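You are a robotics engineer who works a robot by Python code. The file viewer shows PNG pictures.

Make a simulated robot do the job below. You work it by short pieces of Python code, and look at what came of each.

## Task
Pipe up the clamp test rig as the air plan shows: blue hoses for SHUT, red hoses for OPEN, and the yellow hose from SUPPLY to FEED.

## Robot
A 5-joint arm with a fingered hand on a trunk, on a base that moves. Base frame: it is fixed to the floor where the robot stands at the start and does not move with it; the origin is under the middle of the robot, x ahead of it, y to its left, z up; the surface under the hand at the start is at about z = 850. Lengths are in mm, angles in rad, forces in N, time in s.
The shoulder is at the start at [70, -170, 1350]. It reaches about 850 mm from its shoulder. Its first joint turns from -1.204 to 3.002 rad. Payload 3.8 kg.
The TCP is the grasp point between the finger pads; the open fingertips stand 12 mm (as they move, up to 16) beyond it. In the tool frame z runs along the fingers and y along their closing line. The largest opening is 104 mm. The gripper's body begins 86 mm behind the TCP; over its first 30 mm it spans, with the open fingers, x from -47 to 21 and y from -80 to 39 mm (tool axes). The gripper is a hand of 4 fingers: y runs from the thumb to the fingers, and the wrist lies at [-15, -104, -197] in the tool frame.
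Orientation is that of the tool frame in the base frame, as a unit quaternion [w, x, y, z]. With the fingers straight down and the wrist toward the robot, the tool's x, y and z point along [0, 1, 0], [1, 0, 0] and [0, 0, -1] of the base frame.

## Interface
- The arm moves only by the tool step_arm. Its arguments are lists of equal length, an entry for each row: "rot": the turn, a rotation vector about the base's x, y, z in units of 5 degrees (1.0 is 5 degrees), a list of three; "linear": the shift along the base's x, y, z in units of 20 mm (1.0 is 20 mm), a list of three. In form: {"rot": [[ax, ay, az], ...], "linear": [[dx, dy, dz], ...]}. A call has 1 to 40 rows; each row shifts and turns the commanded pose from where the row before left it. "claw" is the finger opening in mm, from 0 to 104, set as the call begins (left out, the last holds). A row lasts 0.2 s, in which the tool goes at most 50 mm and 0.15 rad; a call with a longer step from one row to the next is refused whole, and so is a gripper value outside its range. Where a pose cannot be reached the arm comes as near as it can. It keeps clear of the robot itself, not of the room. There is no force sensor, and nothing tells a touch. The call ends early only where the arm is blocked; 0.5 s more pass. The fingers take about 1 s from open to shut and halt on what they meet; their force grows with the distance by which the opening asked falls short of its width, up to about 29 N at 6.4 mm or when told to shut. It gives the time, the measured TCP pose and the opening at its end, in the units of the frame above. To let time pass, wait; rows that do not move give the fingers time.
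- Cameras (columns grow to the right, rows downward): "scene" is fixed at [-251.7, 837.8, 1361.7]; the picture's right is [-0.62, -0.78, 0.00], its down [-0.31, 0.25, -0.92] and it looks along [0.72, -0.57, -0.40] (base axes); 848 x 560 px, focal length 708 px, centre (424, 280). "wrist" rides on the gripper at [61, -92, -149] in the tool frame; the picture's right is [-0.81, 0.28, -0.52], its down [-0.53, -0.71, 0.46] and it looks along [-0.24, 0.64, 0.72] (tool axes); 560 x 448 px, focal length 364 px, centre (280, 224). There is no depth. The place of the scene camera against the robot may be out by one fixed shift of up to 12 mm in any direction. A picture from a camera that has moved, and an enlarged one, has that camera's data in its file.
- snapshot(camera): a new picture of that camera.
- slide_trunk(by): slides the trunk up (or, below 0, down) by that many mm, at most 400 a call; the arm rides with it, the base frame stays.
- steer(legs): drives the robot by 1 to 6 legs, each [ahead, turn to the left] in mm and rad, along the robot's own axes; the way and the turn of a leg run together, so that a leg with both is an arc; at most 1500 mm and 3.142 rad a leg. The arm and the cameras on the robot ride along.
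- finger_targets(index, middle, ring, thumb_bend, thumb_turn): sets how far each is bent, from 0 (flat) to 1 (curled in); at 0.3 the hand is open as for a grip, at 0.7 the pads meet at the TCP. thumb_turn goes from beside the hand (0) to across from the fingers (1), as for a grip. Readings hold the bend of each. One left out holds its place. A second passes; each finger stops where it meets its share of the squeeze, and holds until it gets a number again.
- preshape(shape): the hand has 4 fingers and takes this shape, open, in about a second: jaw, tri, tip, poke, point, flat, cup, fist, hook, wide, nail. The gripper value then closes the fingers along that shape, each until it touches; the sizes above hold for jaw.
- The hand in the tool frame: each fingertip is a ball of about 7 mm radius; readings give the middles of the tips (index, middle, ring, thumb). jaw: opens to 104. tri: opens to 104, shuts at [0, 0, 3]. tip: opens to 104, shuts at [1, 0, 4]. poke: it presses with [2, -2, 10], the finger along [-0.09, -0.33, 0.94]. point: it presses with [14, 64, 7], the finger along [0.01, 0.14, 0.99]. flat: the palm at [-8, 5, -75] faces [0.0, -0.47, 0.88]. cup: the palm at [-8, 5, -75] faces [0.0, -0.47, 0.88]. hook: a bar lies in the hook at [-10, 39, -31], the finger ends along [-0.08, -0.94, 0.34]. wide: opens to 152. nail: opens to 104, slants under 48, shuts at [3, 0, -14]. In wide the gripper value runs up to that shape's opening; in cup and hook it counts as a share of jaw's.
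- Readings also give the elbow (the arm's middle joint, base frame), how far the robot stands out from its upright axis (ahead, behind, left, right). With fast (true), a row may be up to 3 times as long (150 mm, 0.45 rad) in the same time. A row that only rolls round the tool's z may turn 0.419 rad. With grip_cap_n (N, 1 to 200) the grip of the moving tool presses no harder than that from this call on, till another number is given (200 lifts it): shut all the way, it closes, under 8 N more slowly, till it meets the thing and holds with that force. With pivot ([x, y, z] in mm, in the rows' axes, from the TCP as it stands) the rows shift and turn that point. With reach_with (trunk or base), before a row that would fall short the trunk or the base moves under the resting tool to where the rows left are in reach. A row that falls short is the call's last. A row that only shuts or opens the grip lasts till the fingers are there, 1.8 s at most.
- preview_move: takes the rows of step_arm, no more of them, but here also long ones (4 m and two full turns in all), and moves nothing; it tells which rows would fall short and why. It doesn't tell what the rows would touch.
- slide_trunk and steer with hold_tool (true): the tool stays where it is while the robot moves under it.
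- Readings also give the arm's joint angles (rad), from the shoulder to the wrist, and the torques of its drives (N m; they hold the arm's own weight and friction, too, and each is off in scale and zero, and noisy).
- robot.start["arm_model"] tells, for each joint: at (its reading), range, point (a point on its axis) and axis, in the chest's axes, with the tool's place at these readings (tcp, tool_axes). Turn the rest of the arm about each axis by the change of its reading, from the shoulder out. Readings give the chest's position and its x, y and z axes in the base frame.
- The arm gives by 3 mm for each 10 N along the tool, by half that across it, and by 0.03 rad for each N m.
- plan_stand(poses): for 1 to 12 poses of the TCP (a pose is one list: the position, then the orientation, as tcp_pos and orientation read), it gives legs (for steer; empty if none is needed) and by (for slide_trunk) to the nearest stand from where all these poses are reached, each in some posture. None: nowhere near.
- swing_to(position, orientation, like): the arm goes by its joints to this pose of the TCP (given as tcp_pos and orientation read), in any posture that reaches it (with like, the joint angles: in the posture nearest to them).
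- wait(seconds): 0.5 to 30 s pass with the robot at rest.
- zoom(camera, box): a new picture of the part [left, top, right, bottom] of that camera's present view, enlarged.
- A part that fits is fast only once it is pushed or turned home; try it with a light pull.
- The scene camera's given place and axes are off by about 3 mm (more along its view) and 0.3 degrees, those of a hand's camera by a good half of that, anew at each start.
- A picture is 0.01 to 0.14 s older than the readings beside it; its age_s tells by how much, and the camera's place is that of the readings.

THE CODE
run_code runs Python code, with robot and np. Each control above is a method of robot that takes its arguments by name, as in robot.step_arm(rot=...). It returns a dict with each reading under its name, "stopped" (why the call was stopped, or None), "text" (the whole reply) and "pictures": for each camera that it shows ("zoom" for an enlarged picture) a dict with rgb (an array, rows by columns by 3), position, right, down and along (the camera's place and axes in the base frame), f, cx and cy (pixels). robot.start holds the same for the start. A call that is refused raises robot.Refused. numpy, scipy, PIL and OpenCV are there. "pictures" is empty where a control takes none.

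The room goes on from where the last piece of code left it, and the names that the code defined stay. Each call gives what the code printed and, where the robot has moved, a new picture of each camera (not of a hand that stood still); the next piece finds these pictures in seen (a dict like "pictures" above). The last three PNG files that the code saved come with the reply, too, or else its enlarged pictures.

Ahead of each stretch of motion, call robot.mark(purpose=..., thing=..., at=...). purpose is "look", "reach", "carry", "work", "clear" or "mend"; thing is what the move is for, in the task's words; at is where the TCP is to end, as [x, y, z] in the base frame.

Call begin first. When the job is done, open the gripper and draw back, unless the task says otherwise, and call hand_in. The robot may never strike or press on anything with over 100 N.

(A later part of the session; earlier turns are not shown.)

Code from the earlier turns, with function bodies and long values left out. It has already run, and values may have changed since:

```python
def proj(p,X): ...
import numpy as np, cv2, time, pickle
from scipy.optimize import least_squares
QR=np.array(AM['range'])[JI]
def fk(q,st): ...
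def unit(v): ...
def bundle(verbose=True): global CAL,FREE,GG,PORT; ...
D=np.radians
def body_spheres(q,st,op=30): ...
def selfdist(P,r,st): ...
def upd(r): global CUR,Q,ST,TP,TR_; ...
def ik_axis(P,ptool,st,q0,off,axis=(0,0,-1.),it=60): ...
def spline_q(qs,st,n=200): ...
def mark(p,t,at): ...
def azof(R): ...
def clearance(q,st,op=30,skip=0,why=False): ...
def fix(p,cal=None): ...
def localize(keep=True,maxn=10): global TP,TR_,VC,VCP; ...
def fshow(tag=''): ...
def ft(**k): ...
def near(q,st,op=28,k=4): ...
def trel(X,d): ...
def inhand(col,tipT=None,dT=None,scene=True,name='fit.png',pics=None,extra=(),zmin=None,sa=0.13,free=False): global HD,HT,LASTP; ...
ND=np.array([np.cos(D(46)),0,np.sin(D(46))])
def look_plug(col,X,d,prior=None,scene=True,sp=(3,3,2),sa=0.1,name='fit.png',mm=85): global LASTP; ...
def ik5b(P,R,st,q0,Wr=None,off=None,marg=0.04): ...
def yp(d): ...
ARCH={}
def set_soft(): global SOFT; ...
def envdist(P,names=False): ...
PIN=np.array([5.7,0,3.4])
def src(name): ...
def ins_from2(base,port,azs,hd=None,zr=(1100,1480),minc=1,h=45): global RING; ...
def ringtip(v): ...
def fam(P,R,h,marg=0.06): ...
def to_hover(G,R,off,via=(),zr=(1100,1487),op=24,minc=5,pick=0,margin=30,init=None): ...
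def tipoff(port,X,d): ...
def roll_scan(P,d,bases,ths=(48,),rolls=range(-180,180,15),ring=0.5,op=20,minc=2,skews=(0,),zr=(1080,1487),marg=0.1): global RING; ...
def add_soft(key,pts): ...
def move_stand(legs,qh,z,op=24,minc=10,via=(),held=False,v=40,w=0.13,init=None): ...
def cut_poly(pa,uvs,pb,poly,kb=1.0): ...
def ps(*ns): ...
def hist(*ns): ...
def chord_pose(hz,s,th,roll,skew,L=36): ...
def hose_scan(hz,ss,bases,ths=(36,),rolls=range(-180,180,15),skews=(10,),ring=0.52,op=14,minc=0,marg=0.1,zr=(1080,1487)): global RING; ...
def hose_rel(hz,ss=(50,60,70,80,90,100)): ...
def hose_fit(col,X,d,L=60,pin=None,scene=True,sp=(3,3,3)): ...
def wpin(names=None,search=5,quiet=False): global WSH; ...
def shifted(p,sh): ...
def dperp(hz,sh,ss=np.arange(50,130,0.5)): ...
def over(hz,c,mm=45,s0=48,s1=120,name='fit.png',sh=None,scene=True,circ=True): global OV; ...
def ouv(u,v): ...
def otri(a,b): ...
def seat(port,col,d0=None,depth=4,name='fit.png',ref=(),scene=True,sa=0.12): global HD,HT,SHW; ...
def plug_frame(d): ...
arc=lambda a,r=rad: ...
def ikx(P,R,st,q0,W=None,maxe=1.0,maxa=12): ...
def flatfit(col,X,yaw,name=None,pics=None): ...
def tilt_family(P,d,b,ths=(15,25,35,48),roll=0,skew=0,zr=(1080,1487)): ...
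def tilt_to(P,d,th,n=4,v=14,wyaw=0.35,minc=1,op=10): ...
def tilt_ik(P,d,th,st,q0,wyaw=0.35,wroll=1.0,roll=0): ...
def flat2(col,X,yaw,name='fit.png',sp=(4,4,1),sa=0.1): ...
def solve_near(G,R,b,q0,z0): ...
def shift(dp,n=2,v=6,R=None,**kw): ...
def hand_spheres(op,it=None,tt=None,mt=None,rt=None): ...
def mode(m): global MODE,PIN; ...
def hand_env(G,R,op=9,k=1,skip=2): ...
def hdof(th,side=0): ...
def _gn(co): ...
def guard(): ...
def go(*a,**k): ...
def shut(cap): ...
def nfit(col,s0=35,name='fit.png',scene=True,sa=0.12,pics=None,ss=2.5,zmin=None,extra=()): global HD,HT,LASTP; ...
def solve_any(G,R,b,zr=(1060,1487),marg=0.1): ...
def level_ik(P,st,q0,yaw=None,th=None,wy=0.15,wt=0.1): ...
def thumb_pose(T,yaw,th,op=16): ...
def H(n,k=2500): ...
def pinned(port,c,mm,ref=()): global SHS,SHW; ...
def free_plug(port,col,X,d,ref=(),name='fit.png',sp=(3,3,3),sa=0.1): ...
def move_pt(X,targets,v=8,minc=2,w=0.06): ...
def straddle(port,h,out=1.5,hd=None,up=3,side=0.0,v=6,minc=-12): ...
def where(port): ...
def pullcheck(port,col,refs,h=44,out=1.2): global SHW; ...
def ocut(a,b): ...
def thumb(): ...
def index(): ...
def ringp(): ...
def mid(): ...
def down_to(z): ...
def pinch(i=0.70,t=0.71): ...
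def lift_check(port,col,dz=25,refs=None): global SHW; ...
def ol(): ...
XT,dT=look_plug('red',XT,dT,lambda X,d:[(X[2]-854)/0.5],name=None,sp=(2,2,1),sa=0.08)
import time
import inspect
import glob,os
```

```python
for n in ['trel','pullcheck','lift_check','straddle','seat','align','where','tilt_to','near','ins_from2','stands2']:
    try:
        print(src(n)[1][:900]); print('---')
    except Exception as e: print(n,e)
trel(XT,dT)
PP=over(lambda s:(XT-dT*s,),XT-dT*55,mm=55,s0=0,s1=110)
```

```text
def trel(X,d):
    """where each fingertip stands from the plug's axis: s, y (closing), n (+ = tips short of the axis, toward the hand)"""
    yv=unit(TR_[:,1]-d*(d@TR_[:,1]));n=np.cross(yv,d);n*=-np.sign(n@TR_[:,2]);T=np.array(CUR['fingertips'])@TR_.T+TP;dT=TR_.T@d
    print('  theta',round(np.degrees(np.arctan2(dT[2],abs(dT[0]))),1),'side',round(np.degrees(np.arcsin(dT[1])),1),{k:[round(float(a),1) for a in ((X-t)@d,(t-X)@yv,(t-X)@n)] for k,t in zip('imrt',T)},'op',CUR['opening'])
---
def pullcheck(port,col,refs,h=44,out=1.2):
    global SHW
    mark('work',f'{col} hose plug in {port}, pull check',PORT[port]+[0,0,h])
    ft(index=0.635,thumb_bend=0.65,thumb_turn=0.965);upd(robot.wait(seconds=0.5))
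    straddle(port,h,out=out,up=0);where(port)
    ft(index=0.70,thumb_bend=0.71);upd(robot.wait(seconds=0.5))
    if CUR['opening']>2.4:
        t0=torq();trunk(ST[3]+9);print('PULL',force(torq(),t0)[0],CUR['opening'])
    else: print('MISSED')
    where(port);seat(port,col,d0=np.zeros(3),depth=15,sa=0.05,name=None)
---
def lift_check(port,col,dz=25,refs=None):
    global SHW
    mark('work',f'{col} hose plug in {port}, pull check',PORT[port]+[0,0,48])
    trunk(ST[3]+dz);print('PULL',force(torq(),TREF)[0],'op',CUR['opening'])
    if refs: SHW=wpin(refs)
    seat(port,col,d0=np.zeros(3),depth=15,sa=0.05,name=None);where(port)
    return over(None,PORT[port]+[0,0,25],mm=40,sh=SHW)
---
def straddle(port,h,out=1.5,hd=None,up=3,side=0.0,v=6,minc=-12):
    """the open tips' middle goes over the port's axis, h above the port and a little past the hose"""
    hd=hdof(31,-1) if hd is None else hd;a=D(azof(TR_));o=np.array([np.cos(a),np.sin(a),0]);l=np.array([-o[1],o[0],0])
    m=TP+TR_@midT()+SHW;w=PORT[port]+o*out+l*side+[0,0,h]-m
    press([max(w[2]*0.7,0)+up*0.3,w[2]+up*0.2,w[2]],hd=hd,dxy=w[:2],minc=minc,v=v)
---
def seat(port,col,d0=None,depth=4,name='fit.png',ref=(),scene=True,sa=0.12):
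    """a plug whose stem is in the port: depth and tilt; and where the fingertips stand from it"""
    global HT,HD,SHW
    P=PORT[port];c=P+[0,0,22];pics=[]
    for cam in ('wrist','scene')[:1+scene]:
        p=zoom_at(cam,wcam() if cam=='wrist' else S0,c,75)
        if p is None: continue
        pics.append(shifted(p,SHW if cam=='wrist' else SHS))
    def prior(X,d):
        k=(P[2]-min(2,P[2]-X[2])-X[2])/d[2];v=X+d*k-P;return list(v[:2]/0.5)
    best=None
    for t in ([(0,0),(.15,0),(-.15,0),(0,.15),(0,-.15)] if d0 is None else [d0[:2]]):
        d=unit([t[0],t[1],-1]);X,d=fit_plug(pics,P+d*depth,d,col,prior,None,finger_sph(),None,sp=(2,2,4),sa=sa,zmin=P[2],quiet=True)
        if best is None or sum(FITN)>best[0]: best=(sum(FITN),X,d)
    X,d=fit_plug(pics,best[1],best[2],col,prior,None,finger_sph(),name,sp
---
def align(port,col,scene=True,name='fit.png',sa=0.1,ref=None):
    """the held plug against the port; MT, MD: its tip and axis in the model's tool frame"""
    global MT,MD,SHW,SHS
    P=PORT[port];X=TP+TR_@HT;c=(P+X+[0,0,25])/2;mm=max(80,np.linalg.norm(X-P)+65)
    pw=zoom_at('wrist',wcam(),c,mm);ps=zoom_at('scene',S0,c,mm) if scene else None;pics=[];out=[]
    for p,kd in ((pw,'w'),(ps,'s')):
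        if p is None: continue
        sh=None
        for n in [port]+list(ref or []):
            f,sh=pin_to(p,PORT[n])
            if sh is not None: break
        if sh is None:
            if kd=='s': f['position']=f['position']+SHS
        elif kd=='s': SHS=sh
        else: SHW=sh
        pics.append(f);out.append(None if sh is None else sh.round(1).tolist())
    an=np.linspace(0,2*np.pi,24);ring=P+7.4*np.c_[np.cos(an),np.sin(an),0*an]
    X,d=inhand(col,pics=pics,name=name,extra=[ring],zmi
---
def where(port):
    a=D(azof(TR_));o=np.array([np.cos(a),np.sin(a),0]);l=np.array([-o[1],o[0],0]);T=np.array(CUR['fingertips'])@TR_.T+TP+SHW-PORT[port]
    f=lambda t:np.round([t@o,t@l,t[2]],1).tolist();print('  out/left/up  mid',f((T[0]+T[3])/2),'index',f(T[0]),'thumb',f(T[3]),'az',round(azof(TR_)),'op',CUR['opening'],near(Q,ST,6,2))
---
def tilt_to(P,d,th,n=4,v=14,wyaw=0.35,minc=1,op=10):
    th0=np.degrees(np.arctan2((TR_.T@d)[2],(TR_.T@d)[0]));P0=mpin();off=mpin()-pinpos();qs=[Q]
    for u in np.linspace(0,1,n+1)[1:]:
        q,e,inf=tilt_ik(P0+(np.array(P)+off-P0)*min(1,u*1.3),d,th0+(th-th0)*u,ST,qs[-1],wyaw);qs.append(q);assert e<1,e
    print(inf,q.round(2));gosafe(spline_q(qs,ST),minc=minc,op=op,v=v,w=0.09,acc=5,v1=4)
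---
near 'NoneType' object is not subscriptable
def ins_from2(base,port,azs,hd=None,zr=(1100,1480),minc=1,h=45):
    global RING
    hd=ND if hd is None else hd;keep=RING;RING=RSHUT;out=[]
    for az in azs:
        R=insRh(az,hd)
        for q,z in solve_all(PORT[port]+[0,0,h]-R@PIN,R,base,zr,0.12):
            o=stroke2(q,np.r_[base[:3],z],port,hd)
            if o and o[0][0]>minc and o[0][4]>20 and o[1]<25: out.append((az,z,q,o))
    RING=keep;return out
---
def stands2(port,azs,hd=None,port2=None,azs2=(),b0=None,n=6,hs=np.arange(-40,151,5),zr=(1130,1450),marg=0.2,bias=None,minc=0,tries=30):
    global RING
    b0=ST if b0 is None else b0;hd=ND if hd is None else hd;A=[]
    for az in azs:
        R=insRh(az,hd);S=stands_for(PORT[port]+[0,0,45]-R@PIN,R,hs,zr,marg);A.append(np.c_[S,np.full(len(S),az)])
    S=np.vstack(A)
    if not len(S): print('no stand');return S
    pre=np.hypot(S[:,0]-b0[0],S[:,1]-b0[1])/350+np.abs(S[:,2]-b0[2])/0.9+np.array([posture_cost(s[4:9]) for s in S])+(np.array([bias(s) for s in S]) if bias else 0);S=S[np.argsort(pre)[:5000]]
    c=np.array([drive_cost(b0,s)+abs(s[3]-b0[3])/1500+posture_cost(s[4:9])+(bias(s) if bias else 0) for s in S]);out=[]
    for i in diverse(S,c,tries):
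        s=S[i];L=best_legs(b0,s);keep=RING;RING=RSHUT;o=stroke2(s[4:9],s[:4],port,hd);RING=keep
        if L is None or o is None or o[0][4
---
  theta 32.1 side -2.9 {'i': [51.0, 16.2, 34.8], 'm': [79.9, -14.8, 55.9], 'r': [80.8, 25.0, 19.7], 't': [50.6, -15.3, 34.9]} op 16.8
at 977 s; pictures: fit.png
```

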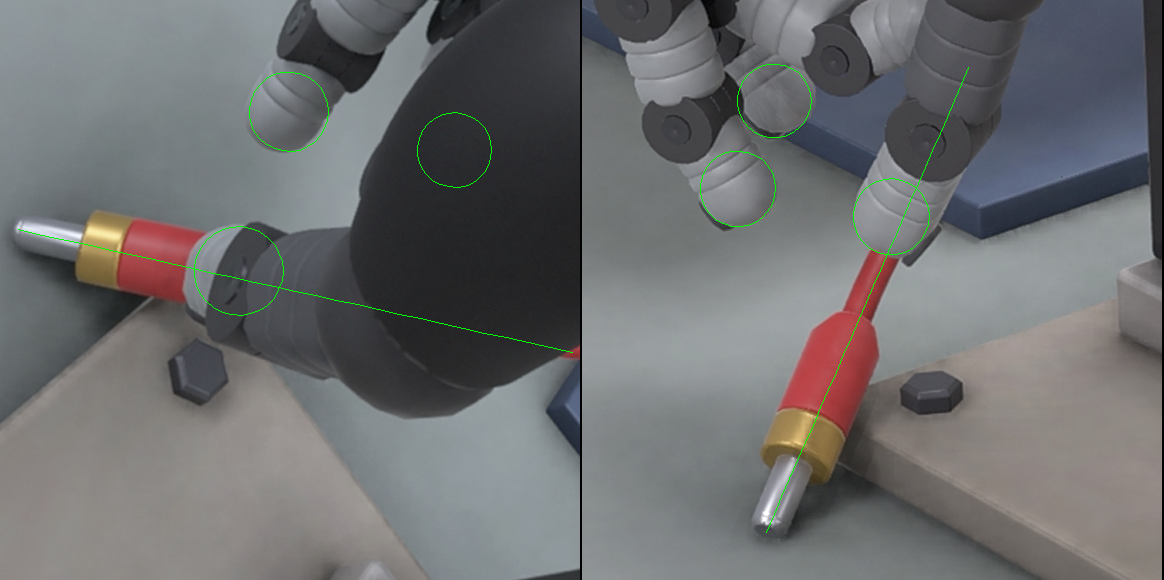

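```python
yv=unit(TR_[:,1]-dT*(dT@TR_[:,1]));nv=np.cross(yv,dT);nv*=-np.sign(nv@TR_[:,2])
tgt=XT-dT*57+nv*(-1.0);dp=tgt-mid();print(tgt.round(1),dp.round(1),nv.round(2),yv.round(2))
t,R,_,_=fk(Q,ST)
for dz in (0,dp[2]):
    st=ST.copy();st[3]+=dz
    q,e,er=ik5b(t+R@PIN+dp,R,st,Q,None,PIN);print(dz,q.round(2),round(e,2),er.round(1),near(q,st,16,5))
```

```text
[654.1 306.  881.7] [ 13.6 -20.  -27.2] [-0.31  0.43  0.85] [0.83 0.55 0.03]
0 [-0.67  1.15  1.17 -0.01  1.5 ] 0.04 [-2.1  5.3  0.8] [('fa', 'arch', -4.9), ('rmcp', 'arch', -0.4), ('rprox', 'arch', 4.7), ('rpip', 'sign', 5.5), ('ttip', 'plate', 10.7)]
-27.16697199513169 [-0.84  1.33  1.23  0.    1.72] 0.01 [-0.3  0.8  0.1] [('fa', 'arch', -3.1), ('rmcp', 'arch', 0.3), ('rpip', 'sign', 2.1), ('rprox', 'arch', 8.3), ('palm1', 'arch', 8.5)]
at 977 s; pictures: none, as the robot has not moved
```

```python
r=robot.snapshot(camera='scene');from PIL import Image
Image.fromarray(r['pictures']['scene']['rgb']).save('a.png')
r=robot.zoom(camera='scene',box=[250,60,650,380]);Image.fromarray(r['pictures']['zoom']['rgb']).save('b.png')
```

```text
at 977 s; pictures: a.png, b.png
```

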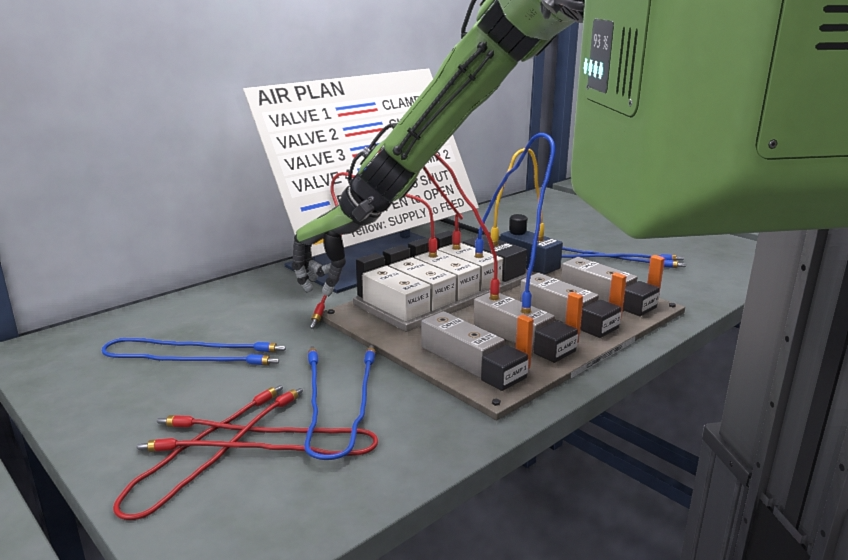

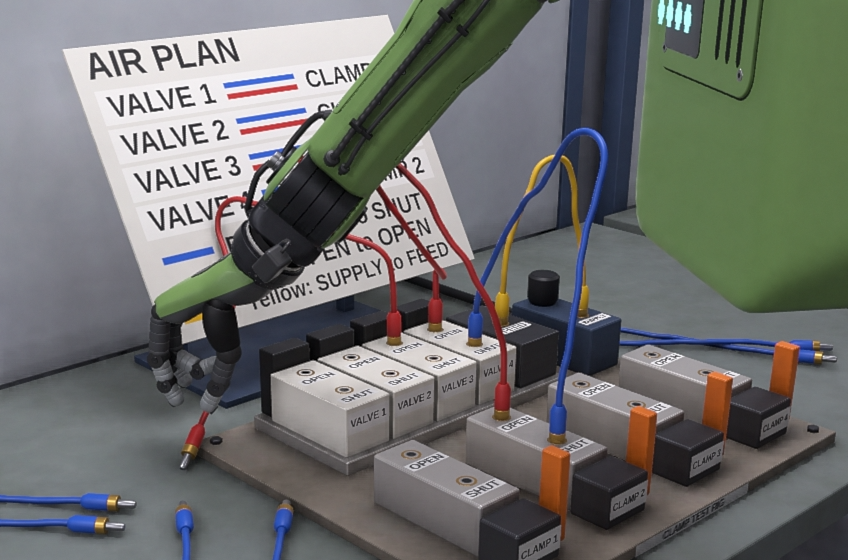

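```python
t,R,_,_=fk(Q,ST);offm=R.T@(t+R@(TR_.T@(mid()-TP))-t)
qs=[Q]
for u in (0.5,1.0):
    q,e,er=ik5b(t+R@offm+dp*u,R,ST,qs[-1],None,offm);qs.append(q)
print(e,er.round(1),near(qs[-1],ST,16,5))
go(spline_q(qs,ST),v=12,w=0.08,acc=5,v1=4)
XT,dT=look_plug('red',XT,dT,lambda X,d:[(X[2]-853)/0.7],name=None,sp=(2,2,1),sa=0.08)
PP=over(lambda s:(XT-dT*s,),XT-dT*50,mm=45,s0=0,s1=110)
```

```text
0.038917522515693435 [-2.1  5.3  0.8] [('fa', 'arch', -4.9), ('rmcp', 'arch', -0.4), ('rprox', 'arch', 4.7), ('rpip', 'sign', 5.5), ('ttip', 'plate', 10.7)]
t 979.1 stopped None tcp [655.3, 300.9, 885.2] op 16.8 st [-63.5, 374.8, 1.057, 1390.7] q [-0.67, 1.15, 1.17, -0.01, 1.5] model-meas [-0.5, 0.4, 0.4] 0.22
   joints allow a turn about the tool's z of : [0.349, 0.0]
   rows 6 end err [-0.8, -0.1, -0.1] [-0.09, -0.01, -0.12]
fit n [20, 65] err 0.14 tip [625.6, 348.4, 853.4] yaw 123.1 pitch -34.0
  theta 32.8 side -7.3 {'i': [59.3, 15.1, -5.0], 'm': [86.0, -18.0, 15.8], 'r': [89.5, 21.7, -20.4], 't': [56.4, -16.2, -4.9]} op 16.8
at 979 s; pictures: scene, wrist, fit.png
```

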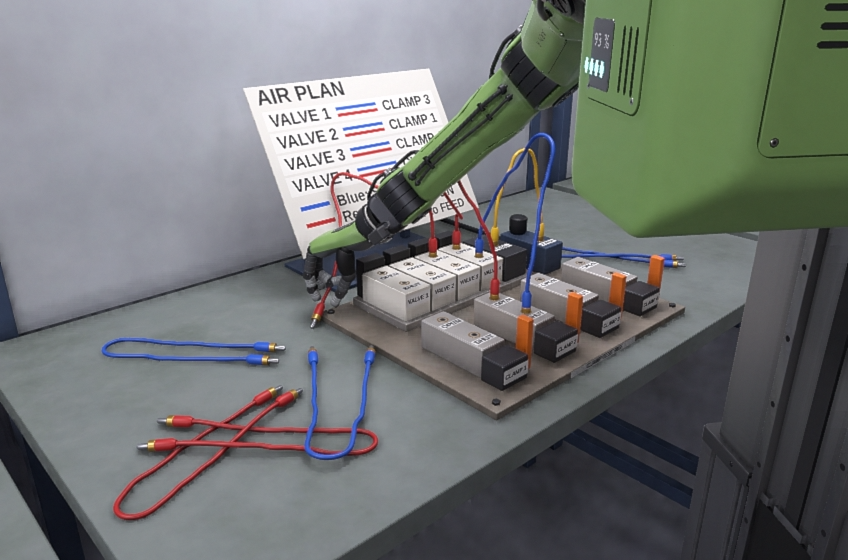

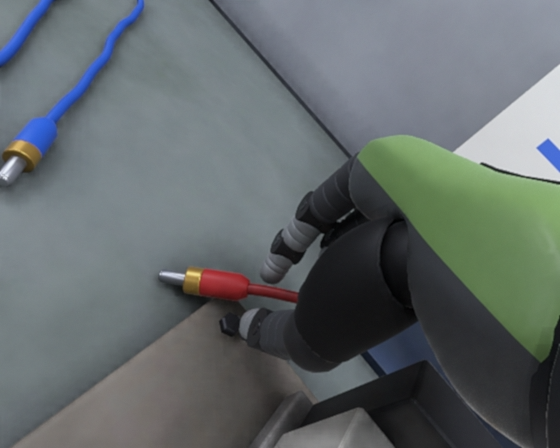

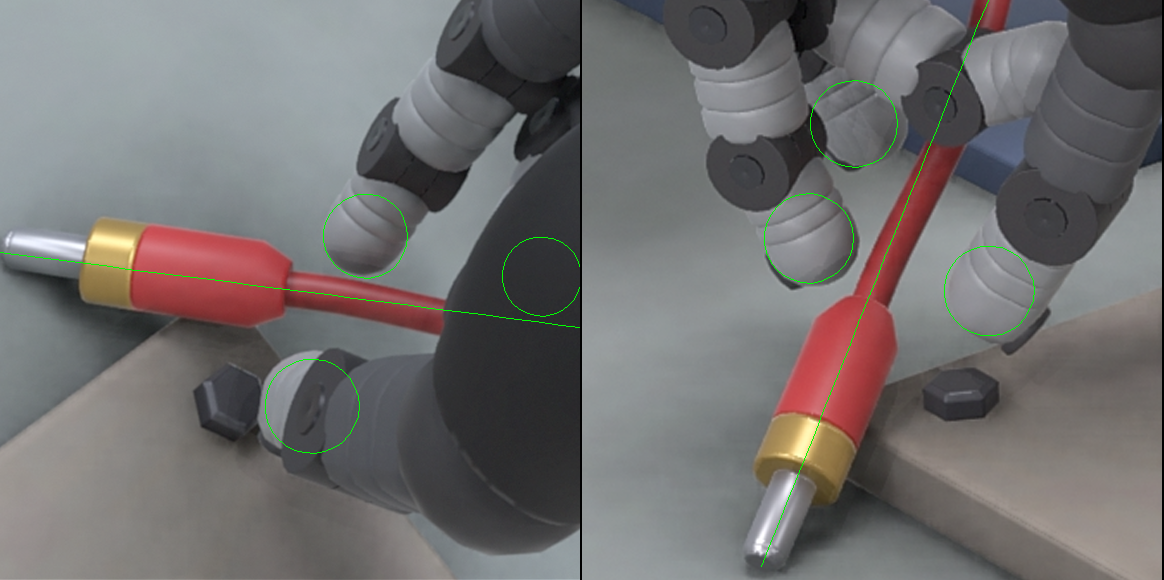

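```python
L=ocut([(292,281),(330,287),(365,296),(405,306),(440,316)],[(873,300),(885,272),(900,240),(920,195),(945,150)])
print(np.round(L,1));T=np.array(CUR['fingertips'])@TR_.T+TP
m=(T[0]+T[3])/2;yv=unit(T[0]-T[3])
for p,q in zip(L[:-1],L[1:]):
    d=unit(p-q);n=np.cross(yv,d);n*=-np.sign(n@TR_[:,2]);print(yp(d),'mid rel: s',round((p-m)@d,1),'y',round((m-p)@yv,1),'n',round((m-p)@unit(n),1))
```

```text
(np.float64(278.66793902260036), np.float64(221.44163645981402)) [638.9 313.5 893.3]
(np.float64(307.39076953481873), np.float64(225.97682022490113)) [641.2 309.5 896.5]
(np.float64(333.84600816449347), np.float64(232.7795958725318)) [644.9 305.6 897.2]
(np.float64(364.08056659840753), np.float64(240.3382354810103)) [647.3 301.  900.2]
[[638.9 313.5 893.3]
 [641.2 309.5 896.5]
 [644.9 305.6 897.2]
 [647.3 301.  900.2]]
(120, -35) mid rel: s 4.6 y 6.5 n -18.3
(134, -8) mid rel: s 8.8 y 6.3 n -16.7
(117, -30) mid rel: s -4.7 y 5.1 n -16.2
at 979 s; pictures: none, as the robot has not moved
```

```python
a=otri((292,281),(873,300));b=otri((8,247),(765,560));c=otri((135,268),(808,428))
print(yp(unit(b-a)),np.linalg.norm(a-b))
print('index',otri((365,238),(808,238)),T[0]);print(T[3])
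d=unit(b-a);trel(b,d)
```

```text
tri [649.2 314.1 880.2] gap 2.5
   tri [628.9 346.6 853.1] gap 1.7
   tri [638.1 331.6 866.6] gap 0.7
(122, -35) 47.01298500492836
   tri [666.4 314.  883.6] gap 0.5
index [666.43 313.97 883.6 ] [666.44 314.02 883.71]
[639.96 297.62 879.59]
  theta 34.2 side -6.5 {'i': [56.5, 14.3, -4.0], 'm': [84.1, -18.5, 16.1], 'r': [86.2, 21.3, -20.1], 't': [54.1, -17.1, -3.9]} op 16.8
at 979 s; pictures: none, as the robot has not moved
```

```python
mark('reach','red hose, free end',TP)
pinch(0.70,0.71);fshow()
XT,dT=look_plug('red',b,d,None,name=None,sp=(2,2,2),sa=0.1)
PP=over(lambda s:(XT-dT*s,),XT-dT*50,mm=45,s0=0,s1=110)
```

```text
{'index': 0.7, 'thumb_bend': 0.71, 'thumb_turn': 0.965} t 979.9 fingers op 4.0 bend [0.67, 0.86, 0.56, 0.7, 0.99] [[6.4, 8.8, 4.2], [-8.7, -13.6, -30.2], [-27.0, 26.2, 1.1], [4.9, -9.9, 3.4]] 
   pinch op 4.0 apart 18.8
 t 980.4 fingers op 4.0 bend [0.67, 0.86, 0.56, 0.7, 0.99] [[6.4, 8.8, 4.2], [-8.7, -13.6, -30.2], [-27.0, 26.2, 1.1], [4.9, -9.9, 3.4]] 
fit n [38, 60] err 0.09 tip [627.9, 349.3, 853.5] yaw 119.1 pitch -29.2
  theta 28.5 side -3.6 {'i': [56.8, 10.0, 0.3], 'm': [85.0, -14.2, 23.3], 'r': [88.7, 25.4, -12.9], 't': [57.3, -8.8, 0.3]} op 4.0
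at 980 s; pictures: scene, wrist, fit.png
```

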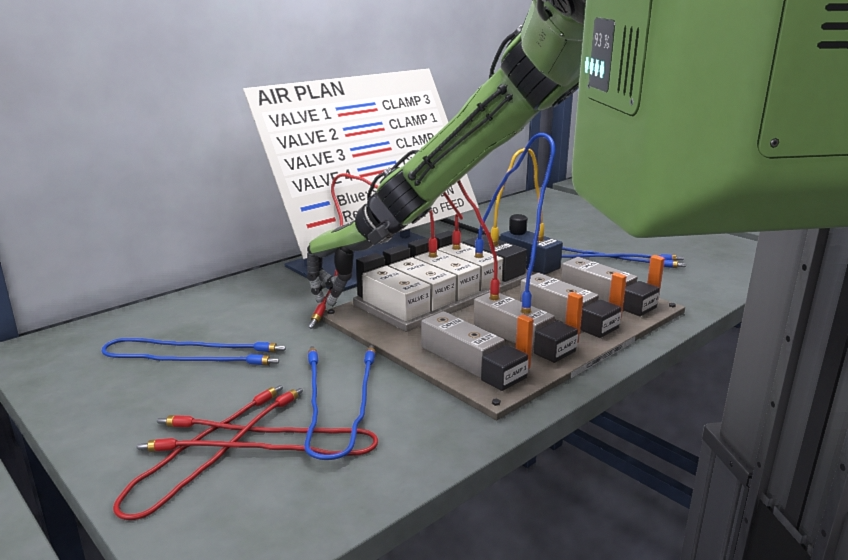

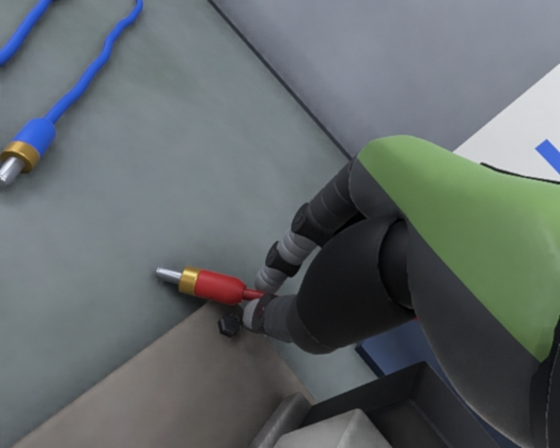

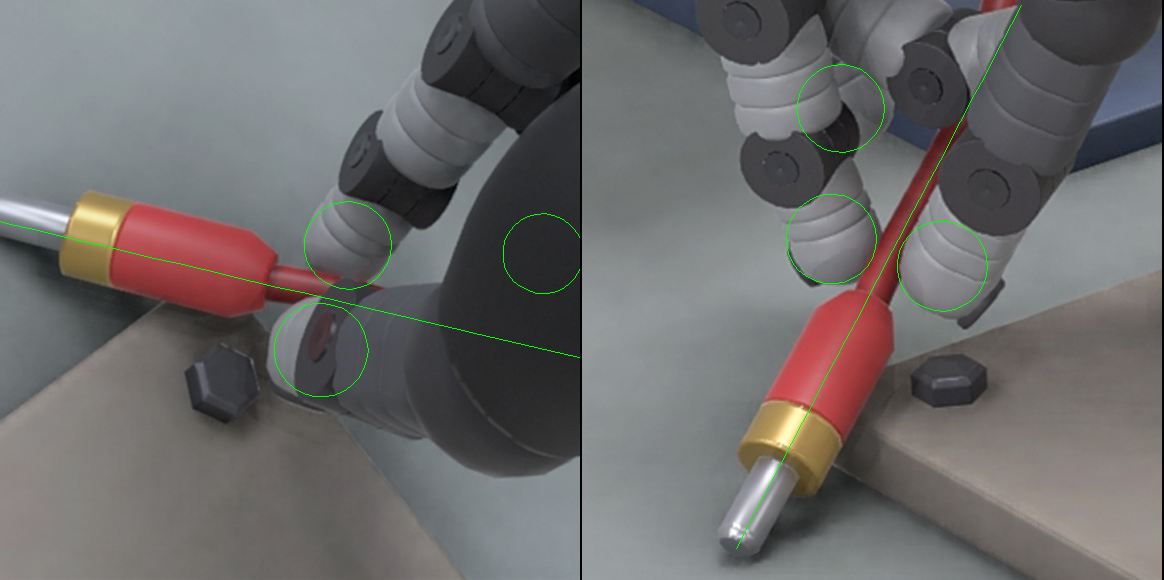

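```python
ft(ring=0.755);upd(robot.wait(seconds=0.7));fshow();RING=ringtip(0.755)
HT=TR_.T@(XT-TP);HD=TR_.T@dT
X,d=inhand('red',free=True,name=None)
PP=over(lambda s:(X-d*s,),X-d*55,mm=55,s0=0,s1=110)
print(src('add_soft')[1] if src('add_soft') else '');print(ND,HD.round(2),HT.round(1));print(src('stroke2')[1][:1200])
```

```text
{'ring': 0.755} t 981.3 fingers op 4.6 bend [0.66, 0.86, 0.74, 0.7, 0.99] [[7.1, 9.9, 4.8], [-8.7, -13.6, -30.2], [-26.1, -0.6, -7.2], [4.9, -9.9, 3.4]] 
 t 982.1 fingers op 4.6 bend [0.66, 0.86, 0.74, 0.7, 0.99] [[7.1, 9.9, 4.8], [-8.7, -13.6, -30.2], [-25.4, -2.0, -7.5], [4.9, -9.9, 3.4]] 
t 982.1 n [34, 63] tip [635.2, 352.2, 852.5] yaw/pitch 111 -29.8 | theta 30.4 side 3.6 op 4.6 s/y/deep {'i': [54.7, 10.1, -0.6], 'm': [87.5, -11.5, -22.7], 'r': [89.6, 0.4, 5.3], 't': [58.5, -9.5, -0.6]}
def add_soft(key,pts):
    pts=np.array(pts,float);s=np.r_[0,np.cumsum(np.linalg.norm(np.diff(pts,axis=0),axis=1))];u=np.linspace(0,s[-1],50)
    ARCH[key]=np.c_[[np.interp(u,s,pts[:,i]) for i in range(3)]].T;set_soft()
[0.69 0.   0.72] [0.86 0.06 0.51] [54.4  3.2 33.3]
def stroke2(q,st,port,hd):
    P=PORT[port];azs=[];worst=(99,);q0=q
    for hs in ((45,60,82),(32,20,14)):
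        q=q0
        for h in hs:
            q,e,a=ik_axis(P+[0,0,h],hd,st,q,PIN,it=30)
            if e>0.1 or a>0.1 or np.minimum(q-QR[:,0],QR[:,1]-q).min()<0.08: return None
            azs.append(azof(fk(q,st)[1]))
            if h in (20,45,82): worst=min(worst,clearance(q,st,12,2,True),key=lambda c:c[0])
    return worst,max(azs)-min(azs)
at 982 s; pictures: scene, wrist, fit.png
```

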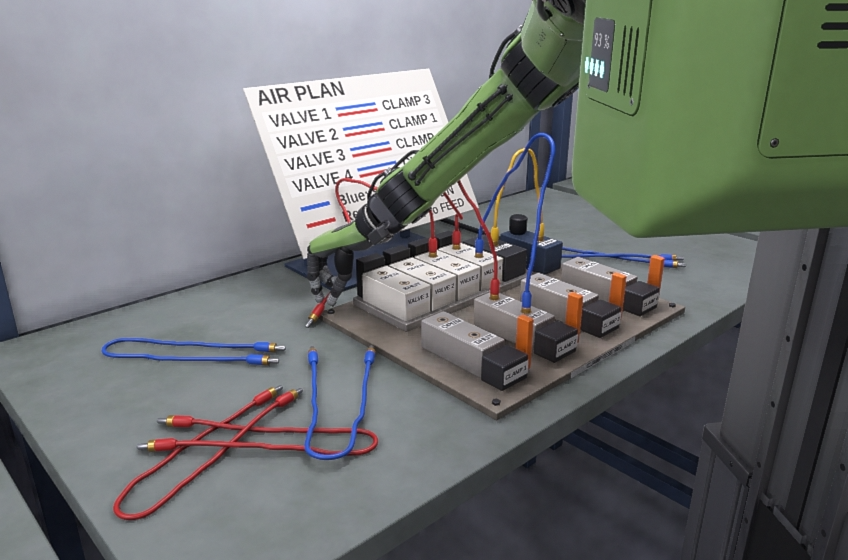

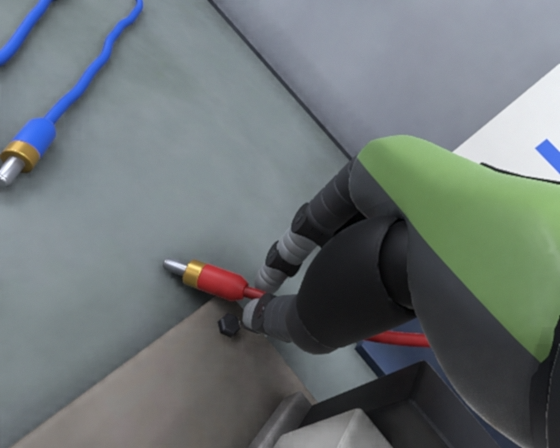

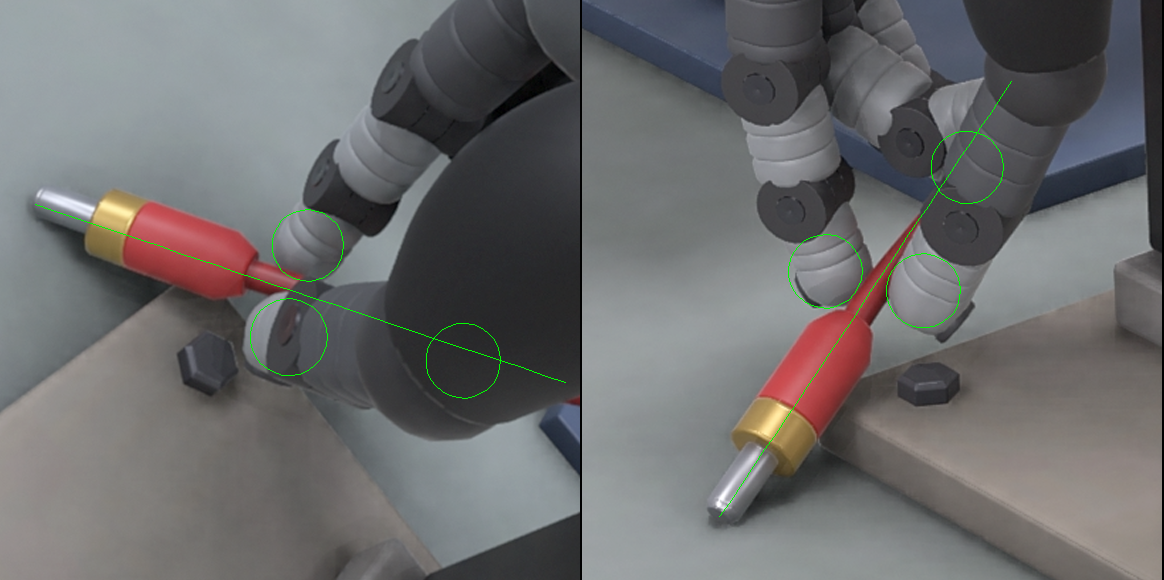

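```python
PP=over(lambda s:(X-d*s,),X-d*90,mm=70,s0=0,s1=170)
```

```text
at 982 s; pictures: fit.png
```

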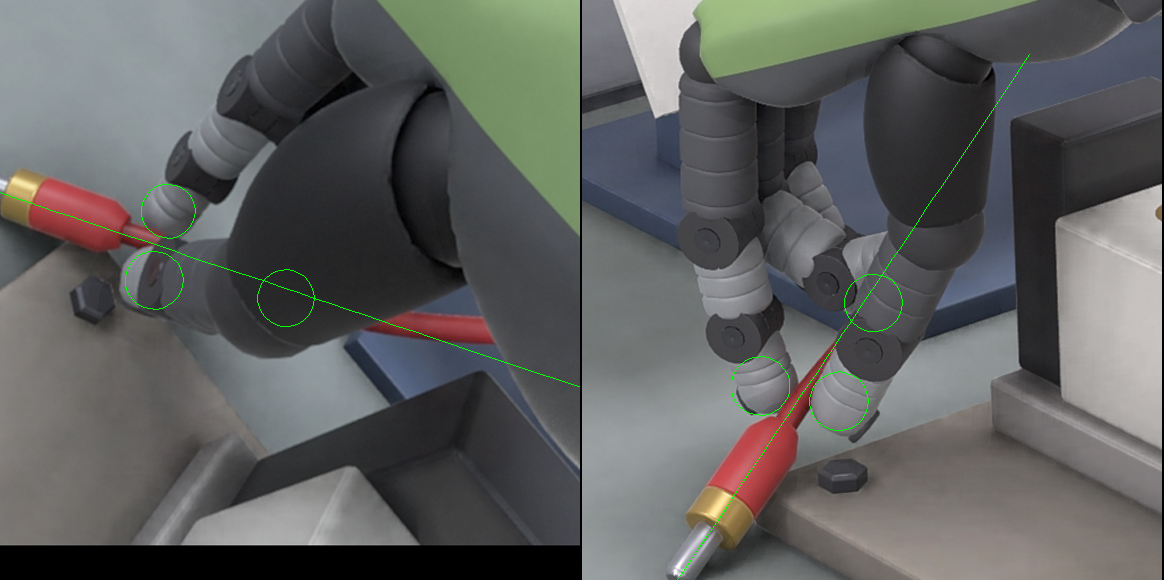

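```python
print(src('ouv')[1] if src('ouv') else None)
f,uv0,rad=OV[0];im=f['rgb'].astype(float)
def widthat(px,py0,py1):
    f_,a=ouv(px,py0);_,b=ouv(px,py1);n=200;us=np.linspace(a[0],b[0],n);vs=np.linspace(a[1],b[1],n)
    from scipy.ndimage import map_coordinates as mc
    c=np.array([mc(im[...,k],[vs,us],order=1) for k in range(3)]);red=(c[0]-c[1])>0.4*(c[0]-c[1]).max();i=np.where(red)[0]
    w=np.hypot(us[i[-1]]-us[i[0]],vs[i[-1]]-vs[i[0]]);u,v=us[i].mean(),vs[i].mean();return w,u,v
for px,y0,y1,sl in ((135,205,262,np.cos(D(18))),(400,295,360,np.cos(D(8))),(440,300,360,1),(475,300,360,1)):
    w,u,v=widthat(px,y0,y1);Z_=6*f['f']/(w*sl);p=f['position']+Z_*(f['along']+f['right']*(u-f['cx'])/f['f']+f['down']*(v-f['cy'])/f['f'])
    print(round(w,1),round(Z_),p.round(),(TR_.T@(p-TP)).round())
```

```text
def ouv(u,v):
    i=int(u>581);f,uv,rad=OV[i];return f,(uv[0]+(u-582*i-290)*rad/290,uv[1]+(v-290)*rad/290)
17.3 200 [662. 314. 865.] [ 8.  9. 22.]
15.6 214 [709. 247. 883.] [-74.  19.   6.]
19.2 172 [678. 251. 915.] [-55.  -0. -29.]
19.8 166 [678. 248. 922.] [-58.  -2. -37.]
at 982 s; pictures: none, as the robot has not moved
```

```python
print(src('ik_axis')[1][:900] if src('ik_axis') else None)
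hd=hdof(31,2)
rng=np.random.default_rng(0)
def axis_sols(P,st,n=25,hd=hd):
    out=[]
    for i in range(n):
        q0=QR[:,0]+(QR[:,1]-QR[:,0])*rng.uniform(.1,.9,5)
        q,e,a=ik_axis(np.array(P,float),hd,st,q0,PIN)
        if e<0.5 and a<0.5 and not any(np.abs(q-o).max()<0.05 for o in out): out.append(q)
    return out
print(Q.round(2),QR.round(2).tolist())
for h in (1.057,0.7,0.4):
  for z in (1390,1480):
    st=np.r_[ST[:2],h,z];print('heading',h,z)
    for W in ((620,270,1120),(550,160,1205),(520,50,1205),(470,-70,1130),(459,-89,960)):
        print('  ',W,[(round(azof(fk(q,st)[1])),q.round(1).tolist(),round(clearance(q,st,6,1,True)[0])) for q in axis_sols(W,st,14)])
```

```text
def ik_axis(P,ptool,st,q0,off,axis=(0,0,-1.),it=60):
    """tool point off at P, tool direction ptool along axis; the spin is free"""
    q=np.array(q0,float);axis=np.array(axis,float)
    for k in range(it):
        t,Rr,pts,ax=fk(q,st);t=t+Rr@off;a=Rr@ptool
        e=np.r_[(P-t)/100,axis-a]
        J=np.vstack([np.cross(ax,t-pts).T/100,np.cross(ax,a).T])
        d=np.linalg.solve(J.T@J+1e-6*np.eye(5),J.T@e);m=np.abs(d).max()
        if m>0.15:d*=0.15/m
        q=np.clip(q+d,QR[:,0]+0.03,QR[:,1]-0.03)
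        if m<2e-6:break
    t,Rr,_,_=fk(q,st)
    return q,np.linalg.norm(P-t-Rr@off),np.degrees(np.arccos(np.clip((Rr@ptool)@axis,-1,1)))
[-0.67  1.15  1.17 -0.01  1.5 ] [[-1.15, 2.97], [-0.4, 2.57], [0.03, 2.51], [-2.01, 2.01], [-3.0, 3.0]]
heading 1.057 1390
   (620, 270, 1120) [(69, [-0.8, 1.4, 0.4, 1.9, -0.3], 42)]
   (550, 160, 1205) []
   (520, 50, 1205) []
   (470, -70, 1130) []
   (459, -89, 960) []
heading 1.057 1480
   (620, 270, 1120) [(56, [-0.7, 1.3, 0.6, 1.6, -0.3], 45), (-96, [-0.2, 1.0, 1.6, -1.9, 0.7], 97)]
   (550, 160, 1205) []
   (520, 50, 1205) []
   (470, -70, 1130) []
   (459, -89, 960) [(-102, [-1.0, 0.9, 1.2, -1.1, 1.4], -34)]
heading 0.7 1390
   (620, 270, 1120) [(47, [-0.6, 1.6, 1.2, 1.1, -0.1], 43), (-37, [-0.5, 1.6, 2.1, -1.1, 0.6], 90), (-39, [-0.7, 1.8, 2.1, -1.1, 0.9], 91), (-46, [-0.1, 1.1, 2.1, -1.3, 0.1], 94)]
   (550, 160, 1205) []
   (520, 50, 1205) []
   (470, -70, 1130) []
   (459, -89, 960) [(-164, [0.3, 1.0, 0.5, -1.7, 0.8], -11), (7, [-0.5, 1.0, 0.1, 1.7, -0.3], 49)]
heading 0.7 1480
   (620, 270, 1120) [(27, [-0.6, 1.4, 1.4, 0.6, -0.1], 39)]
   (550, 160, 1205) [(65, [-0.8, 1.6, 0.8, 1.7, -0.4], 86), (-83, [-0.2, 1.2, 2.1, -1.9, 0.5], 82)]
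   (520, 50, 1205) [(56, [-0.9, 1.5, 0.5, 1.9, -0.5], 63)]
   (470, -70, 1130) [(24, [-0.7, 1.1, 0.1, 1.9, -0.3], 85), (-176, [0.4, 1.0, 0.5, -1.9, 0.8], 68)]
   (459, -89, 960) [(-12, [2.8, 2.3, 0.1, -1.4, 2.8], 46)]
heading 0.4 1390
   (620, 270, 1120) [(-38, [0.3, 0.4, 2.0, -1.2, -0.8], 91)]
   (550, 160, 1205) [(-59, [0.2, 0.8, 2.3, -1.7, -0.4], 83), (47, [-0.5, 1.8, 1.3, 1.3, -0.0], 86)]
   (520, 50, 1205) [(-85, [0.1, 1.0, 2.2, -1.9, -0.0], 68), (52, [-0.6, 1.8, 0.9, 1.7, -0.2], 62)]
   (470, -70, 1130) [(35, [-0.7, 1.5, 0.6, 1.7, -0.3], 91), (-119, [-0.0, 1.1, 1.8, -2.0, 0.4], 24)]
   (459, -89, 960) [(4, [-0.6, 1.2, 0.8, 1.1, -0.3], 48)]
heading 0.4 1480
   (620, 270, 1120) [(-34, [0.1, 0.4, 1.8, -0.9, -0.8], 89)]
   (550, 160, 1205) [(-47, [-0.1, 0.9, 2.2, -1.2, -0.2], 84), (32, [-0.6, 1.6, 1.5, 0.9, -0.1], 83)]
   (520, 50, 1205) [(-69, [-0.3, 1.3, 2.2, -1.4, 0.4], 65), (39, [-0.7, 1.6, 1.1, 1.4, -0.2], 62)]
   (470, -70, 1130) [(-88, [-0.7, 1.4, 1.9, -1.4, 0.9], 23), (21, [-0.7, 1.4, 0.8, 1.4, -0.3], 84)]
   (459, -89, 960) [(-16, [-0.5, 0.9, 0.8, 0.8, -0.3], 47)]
at 982 s; pictures: none, as the robot has not moved
```

```python
code='''
def hose_state(q,st,anchor,r=45):
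    """for a hose held in the hand and plugged in at anchor: length needed, and the pull's side (tool y; below 0: toward the thumb) and out (toward the hook)"""
    t,R,_,_=fk(q,st);p=t+R@PIN;tl=-(R@HD);A=p+tl*33;B=PORT[anchor]+[0,0,33];c=B-A;n=np.linalg.norm(c);c/=n
    al=np.arccos(np.clip(tl@c,-1,1));be=np.arccos(np.clip(-c[2],-1,1));L=33+n+r*(al-np.sin(al)+be-np.sin(be))
    v=(B+[0,0,150]-p)/200;vt=R.T@v;out=np.array([-HD[2],0,HD[0]])
    return L,vt[1],vt@out
def soft_d(q,st,op=6):
    P,r=body_spheres(q,st,op);t,R,_,_=fk(q,st)
    return np.r_[envdist(P)-r,envdist(t+R@HT)-3.5],selfdist(P[:-3],r[:-3],st)
def turn_pose(q0,st,h1,anchor,qa,qb,m=15,w=0.6):
    hs=np.linspace(st[2],h1,9)
    def res(q):
        r=[]
        for h in hs:
            s=st.copy();s[2]=h;d,sd=soft_d(q,s);L,y,o=hose_state(q,s,anchor)
            r+=[np.maximum(m-d,0)/5,[max(L-440,0)/15,max(-0.15-y,0)*6,max(-0.3-o,0)*3]]
        r+=[np.maximum(30-sd,0)/5,np.maximum(0.15-np.minimum(q-QR[:,0],QR[:,1]-q),0)*40,(q-qa)*w,(q-qb)*w]
        return np.concatenate([np.ravel(a) for a in r])
    s=least_squares(res,q0,max_nfev=40);return s.x,s.cost
'''
open('lib70.py','w').write(code);exec(code)
ARCH.pop('t',None);set_soft()
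for h in (0.55,0.45):
    for az,z,q,o in ins_from2(np.r_[ST[:2],h,0],'C4O',(10,20,30),hd=hd): print(h,az,round(z),q.round(2),o)
```

```text
0.55 10 1387 [-0.63  1.09  0.5   1.41 -0.34] ((21.5, 'tip_', 'C4', 'self', 220, 'ua'), 12.7173025323163)
0.55 20 1330 [-0.69  1.2   0.45  1.61 -0.34] ((21.9, 'tip_', 'C4', 'self', 234, 'ua'), 11.049729905609993)
0.45 10 1372 [-0.66  1.17  0.71  1.28 -0.31] ((21.5, 'tip_', 'C4', 'self', 230, 'ua'), 13.479792265144908)
0.45 20 1319 [-0.71  1.28  0.65  1.49 -0.31] ((21.9, 'tip_', 'C4', 'self', 243, 'ua'), 11.864345486435612)
0.45 30 1256 [-0.74  1.4   0.55  1.72 -0.31] ((22.3, 'tip_', 'C4', 'self', 252, 'ua'), 9.536053912650729)
at 982 s; pictures: none, as the robot has not moved
```

```python
qins=np.array([-0.69,1.24,0.56,1.54,-0.32]);res_=[]
for z in (1430,1480):
  st=np.r_[ST[:3],z]
  for q0 in ([-0.4,1.3,1.9,-1.5,0.9],[-0.7,1.5,1.2,0,1.2],[-0.7,1.6,0.9,1.2,0.3],[-0.9,1.7,1.5,-0.6,1.4],[-0.5,1.4,1.5,0.6,0.6]):
    q,c=turn_pose(np.array(q0),st,0.5,'V3O',Q,qins);out=[]
    for h in (1.057,0.78,0.5):
        s=np.r_[ST[:2],h,z];t,R,_,_=fk(q,s);out.append(((t+R@PIN).round().tolist(),yp(R@HD),np.round(hose_state(q,s,'V3O'),1).tolist(),round(soft_d(q,s)[0].min())))
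    print(z,q.round(2),round(c,2));print('    ',out)
```

```text
1430 [-0.08  1.01  1.73 -1.46  1.25] 2.91
     [([669.0, 448.0, 1078.0], (66, -38), [395.6, -0.2, 1.0], 145), ([661.0, 245.0, 1078.0], (50, -38), [243.3, 0.0, 0.4], 75), ([597.0, 50.0, 1078.0], (34, -38), [297.2, -0.1, -0.3], 46)]
1430 [-0.92  1.6   1.38 -0.43  2.41] 18.07
     [([725.0, 368.0, 1030.0], (84, -21), [312.1, -0.5, -0.0], 38), ([693.0, 153.0, 1030.0], (68, -21), [172.5, -0.3, -0.3], 12), ([602.0, -47.0, 1030.0], (52, -21), [350.4, -0.3, -0.7], 5)]
1430 [-1.    1.52  0.4   1.52  0.41] 0.92
     [([665.0, 189.0, 1116.0], (-149, -52), [371.2, -0.2, -0.3], 64), ([586.0, -3.0, 1116.0], (-165, -52), [313.1, 0.5, 0.2], 28), ([456.0, -168.0, 1116.0], (179, -52), [440.3, 1.4, 0.6], 126)]
1430 [-0.2   1.09  1.67 -0.96  1.72] 2.4
     [([691.0, 509.0, 1079.0], (77, -11), [437.5, -0.2, 0.2], 140), ([699.0, 298.0, 1079.0], (61, -11), [255.6, -0.0, 0.1], 65), ([648.0, 90.0, 1079.0], (45, -11), [215.4, -0.2, -0.2], 38)]
1430 [-0.66  1.51  1.59 -0.42  2.63] 2.82
     [([678.0, 504.0, 1081.0], (83, 6), [426.6, -0.2, -0.4], 146), ([685.0, 296.0, 1081.0], (67, 6), [241.5, -0.0, -0.2], 43), ([634.0, 93.0, 1081.0], (51, 6), [197.4, -0.2, -0.1], 15)]
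1480 [-0.2   1.05  1.88 -1.67  1.14] 3.27
     [([622.0, 407.0, 1130.0], (65, -53), [402.6, -0.2, 1.3], 168), ([604.0, 219.0, 1130.0], (49, -53), [312.2, 0.1, 0.5], 45), ([535.0, 40.0, 1130.0], (33, -53), [398.2, 0.1, -0.4], 28)]
1480 [-0.54  1.15  0.31  1.45  2.33] 1.97
     [([606.0, 234.0, 1127.0], (106, 29), [213.6, -0.2, -0.2], 37), ([542.0, 57.0, 1127.0], (90, 29), [251.0, 0.4, 0.2], 27), ([431.0, -98.0, 1127.0], (74, 29), [441.2, 0.7, 0.6], 87)]
1480 [-1.    1.44  0.57  1.26  0.34] 0.76
     [([661.0, 181.0, 1104.0], (-147, -55), [361.4, -0.2, -0.3], 63), ([580.0, -9.0, 1104.0], (-163, -55), [305.2, 0.6, 0.2], 15), ([449.0, -172.0, 1104.0], (-179, -55), [440.2, 1.5, 0.5], 125)]
1480 [-0.47  1.21  1.58 -0.46  2.22] 2.25
     [([659.0, 506.0, 1093.0], (85, 6), [429.1, -0.2, -0.3], 164), ([667.0, 303.0, 1093.0], (70, 6), [249.2, 0.0, -0.2], 48), ([619.0, 104.0, 1093.0], (54, 6), [205.2, -0.1, -0.1], 15)]
1480 [-0.98  1.37  0.59  1.26  0.24] 0.76
     [([641.0, 168.0, 1082.0], (-147, -57), [327.7, -0.2, -0.3], 28), ([557.0, -16.0, 1082.0], (-163, -57), [288.6, 0.6, 0.2], 14), ([425.0, -173.0, 1082.0], (-179, -57), [440.2, 1.5, 0.6], 96)]
at 982 s; pictures: none, as the robot has not moved
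```

```python
code='''
from scipy.optimize import minimize
def rod(Tn,A,ta,B,tb,L=481.,EI=550.,w=2e-4,sph=None,it=150,W=0.0):
    """hose from A (leaving along ta) to B (arriving along tb; B None: free with a weight W); Tn: start tangents. Gives tangents, nodes"""
    N=len(Tn);ds=L/N;eye=np.eye(3)*1.0
    def f(v):
        v=v.reshape(N,3);n=np.linalg.norm(v,axis=1,keepdims=True);t=v/n;x=A+ds*np.cumsum(t,0)
        d=np.diff(t,axis=0);E=EI/ds/2*(d*d).sum();gt=np.zeros_like(t);gt[1:]+=EI/ds*d;gt[:-1]-=EI/ds*d
        e=t[0]-ta;E+=EI/ds*e@e;gt[0]+=2*EI/ds*e
        gx=np.zeros_like(x);E+=w*ds*(x[:,2]-A[2]).sum();gx[:,2]+=w*ds
        if B is not None:
            e=t[-1]-tb;E+=EI/ds*e@e;gt[-1]+=2*EI/ds*e;e=x[-1]-B;E+=0.1*e@e;gx[-1]+=0.2*e
        else: E+=W*(x[-1,2]-A[2]);gx[-1,2]+=W
        dd=envdist(x);k=np.where(dd<6)[0];k=k[(k>0)]
        if len(k):
            gr=np.stack([envdist(x[k]+eye[i])-envdist(x[k]-eye[i]) for i in range(3)],1)/2;p=6-dd[k];E+=0.02*p@p;gx[k]-=0.04*p[:,None]*gr
        if sph is not None:
            u=x[:N-3,None]-sph[0][None];dn=np.linalg.norm(u,axis=2);p=np.maximum(sph[1][None]+4-dn,0);E+=0.02*(p*p).sum();gx[:N-3]-=0.04*((p/dn)[...,None]*u).sum(1)
        gt+=ds*np.cumsum(gx[::-1],0)[::-1];gt=(gt-(gt*t).sum(1,keepdims=True)*t)/n
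        return E+5*((n-1)**2).sum(),(gt+10*(n-1)*t).ravel()
    s=minimize(f,np.ravel(Tn),jac=True,method='L-BFGS-B',options=dict(maxiter=it));t=s.x.reshape(N,3);t/=np.linalg.norm(t,axis=1,keepdims=True)
    return t,np.vstack([A,A+ds*np.cumsum(t,0)])
def rod_init(pts,N=24):
    pts=np.array(pts,float);s=np.r_[0,np.cumsum(np.linalg.norm(np.diff(pts,axis=0),axis=1))];u=np.linspace(0,s[-1],N+1)
    x=np.c_[[np.interp(u,s,pts[:,i]) for i in range(3)]].T;t=np.diff(x,axis=0);return t/np.linalg.norm(t,axis=1,keepdims=True)
def rod_hand(Tn,q,st,anchor,**k):
    t,R,_,_=fk(q,st);Tn,x=rod(Tn,PORT[anchor]+[0,0,33],np.array([0,0,1.]),t+R@PIN,R@HD,sph=body_spheres(q,st,6),**k)
    kv=R.T@(R@HD-Tn[-2])/30*550;out=np.array([-HD[2],0,HD[0]]);return Tn,x,(kv[1],kv@out)
def rod_along(Tn,seq,anchor,every=2):
    X=[]
    for i,(q,st) in enumerate(seq):
        Tn,x,m=rod_hand(Tn,q,st,anchor);X.append(x)
        if i%every==0 or i==len(seq)-1:
            t,R,_,_=fk(q,st);print(i,(t+R@PIN).round().astype(int).tolist(),yp(R@HD),'moment side/out',np.round(m,1).tolist(),'top',x[x[:,2].argmax()].round().astype(int).tolist(),'xmax',round(x[:,0].max()),'clear',round(soft_d(q,st)[0].min()),'miss',round(np.linalg.norm(x[-1]-t-R@PIN),1))
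    return Tn,X
'''
open('lib71.py','w').write(code);exec(code)
t0=time.time()
Tn0=rod_init([[609,116,957],[612,125,1000],[640,170,1030],[690,215,1010],[695,235,950],[678,255,915],mid()])
Tn0,x,m=rod_hand(Tn0,Q,ST,'V3O',it=400);print(x[::2].round(),m,time.time()-t0)
p=robot.zoom(camera='scene',box=[260,100,560,340])['pictures']['zoom'];f=fix(p)
im=Image.fromarray(p['rgb']);from PIL import ImageDraw;dr=ImageDraw.Draw(im);dr.line([tuple(a) for a in proj(f,x)],fill=(0,255,0))
for k in ARCH: dr.line([tuple(a) for a in proj(f,ARCH[k])],fill=(0,255,255))
im.save('a.png')
```

```text
[[ 609.  116.  957.]
 [ 614.  114.  997.]
 [ 631.  110. 1033.]
 [ 661.  110. 1059.]
 [ 698.  119. 1070.]
 [ 732.  138. 1060.]
 [ 751.  162. 1036.]
 [ 752.  187. 1004.]
 [ 739.  209.  974.]
 [ 718.  230.  947.]
 [ 694.  252.  923.]
 [ 671.  277.  903.]
 [ 653.  307.  883.]] (np.float64(3.561667929740152), np.float64(0.5845723562043789)) 0.23157572746276855
at 982 s; pictures: a.png
```

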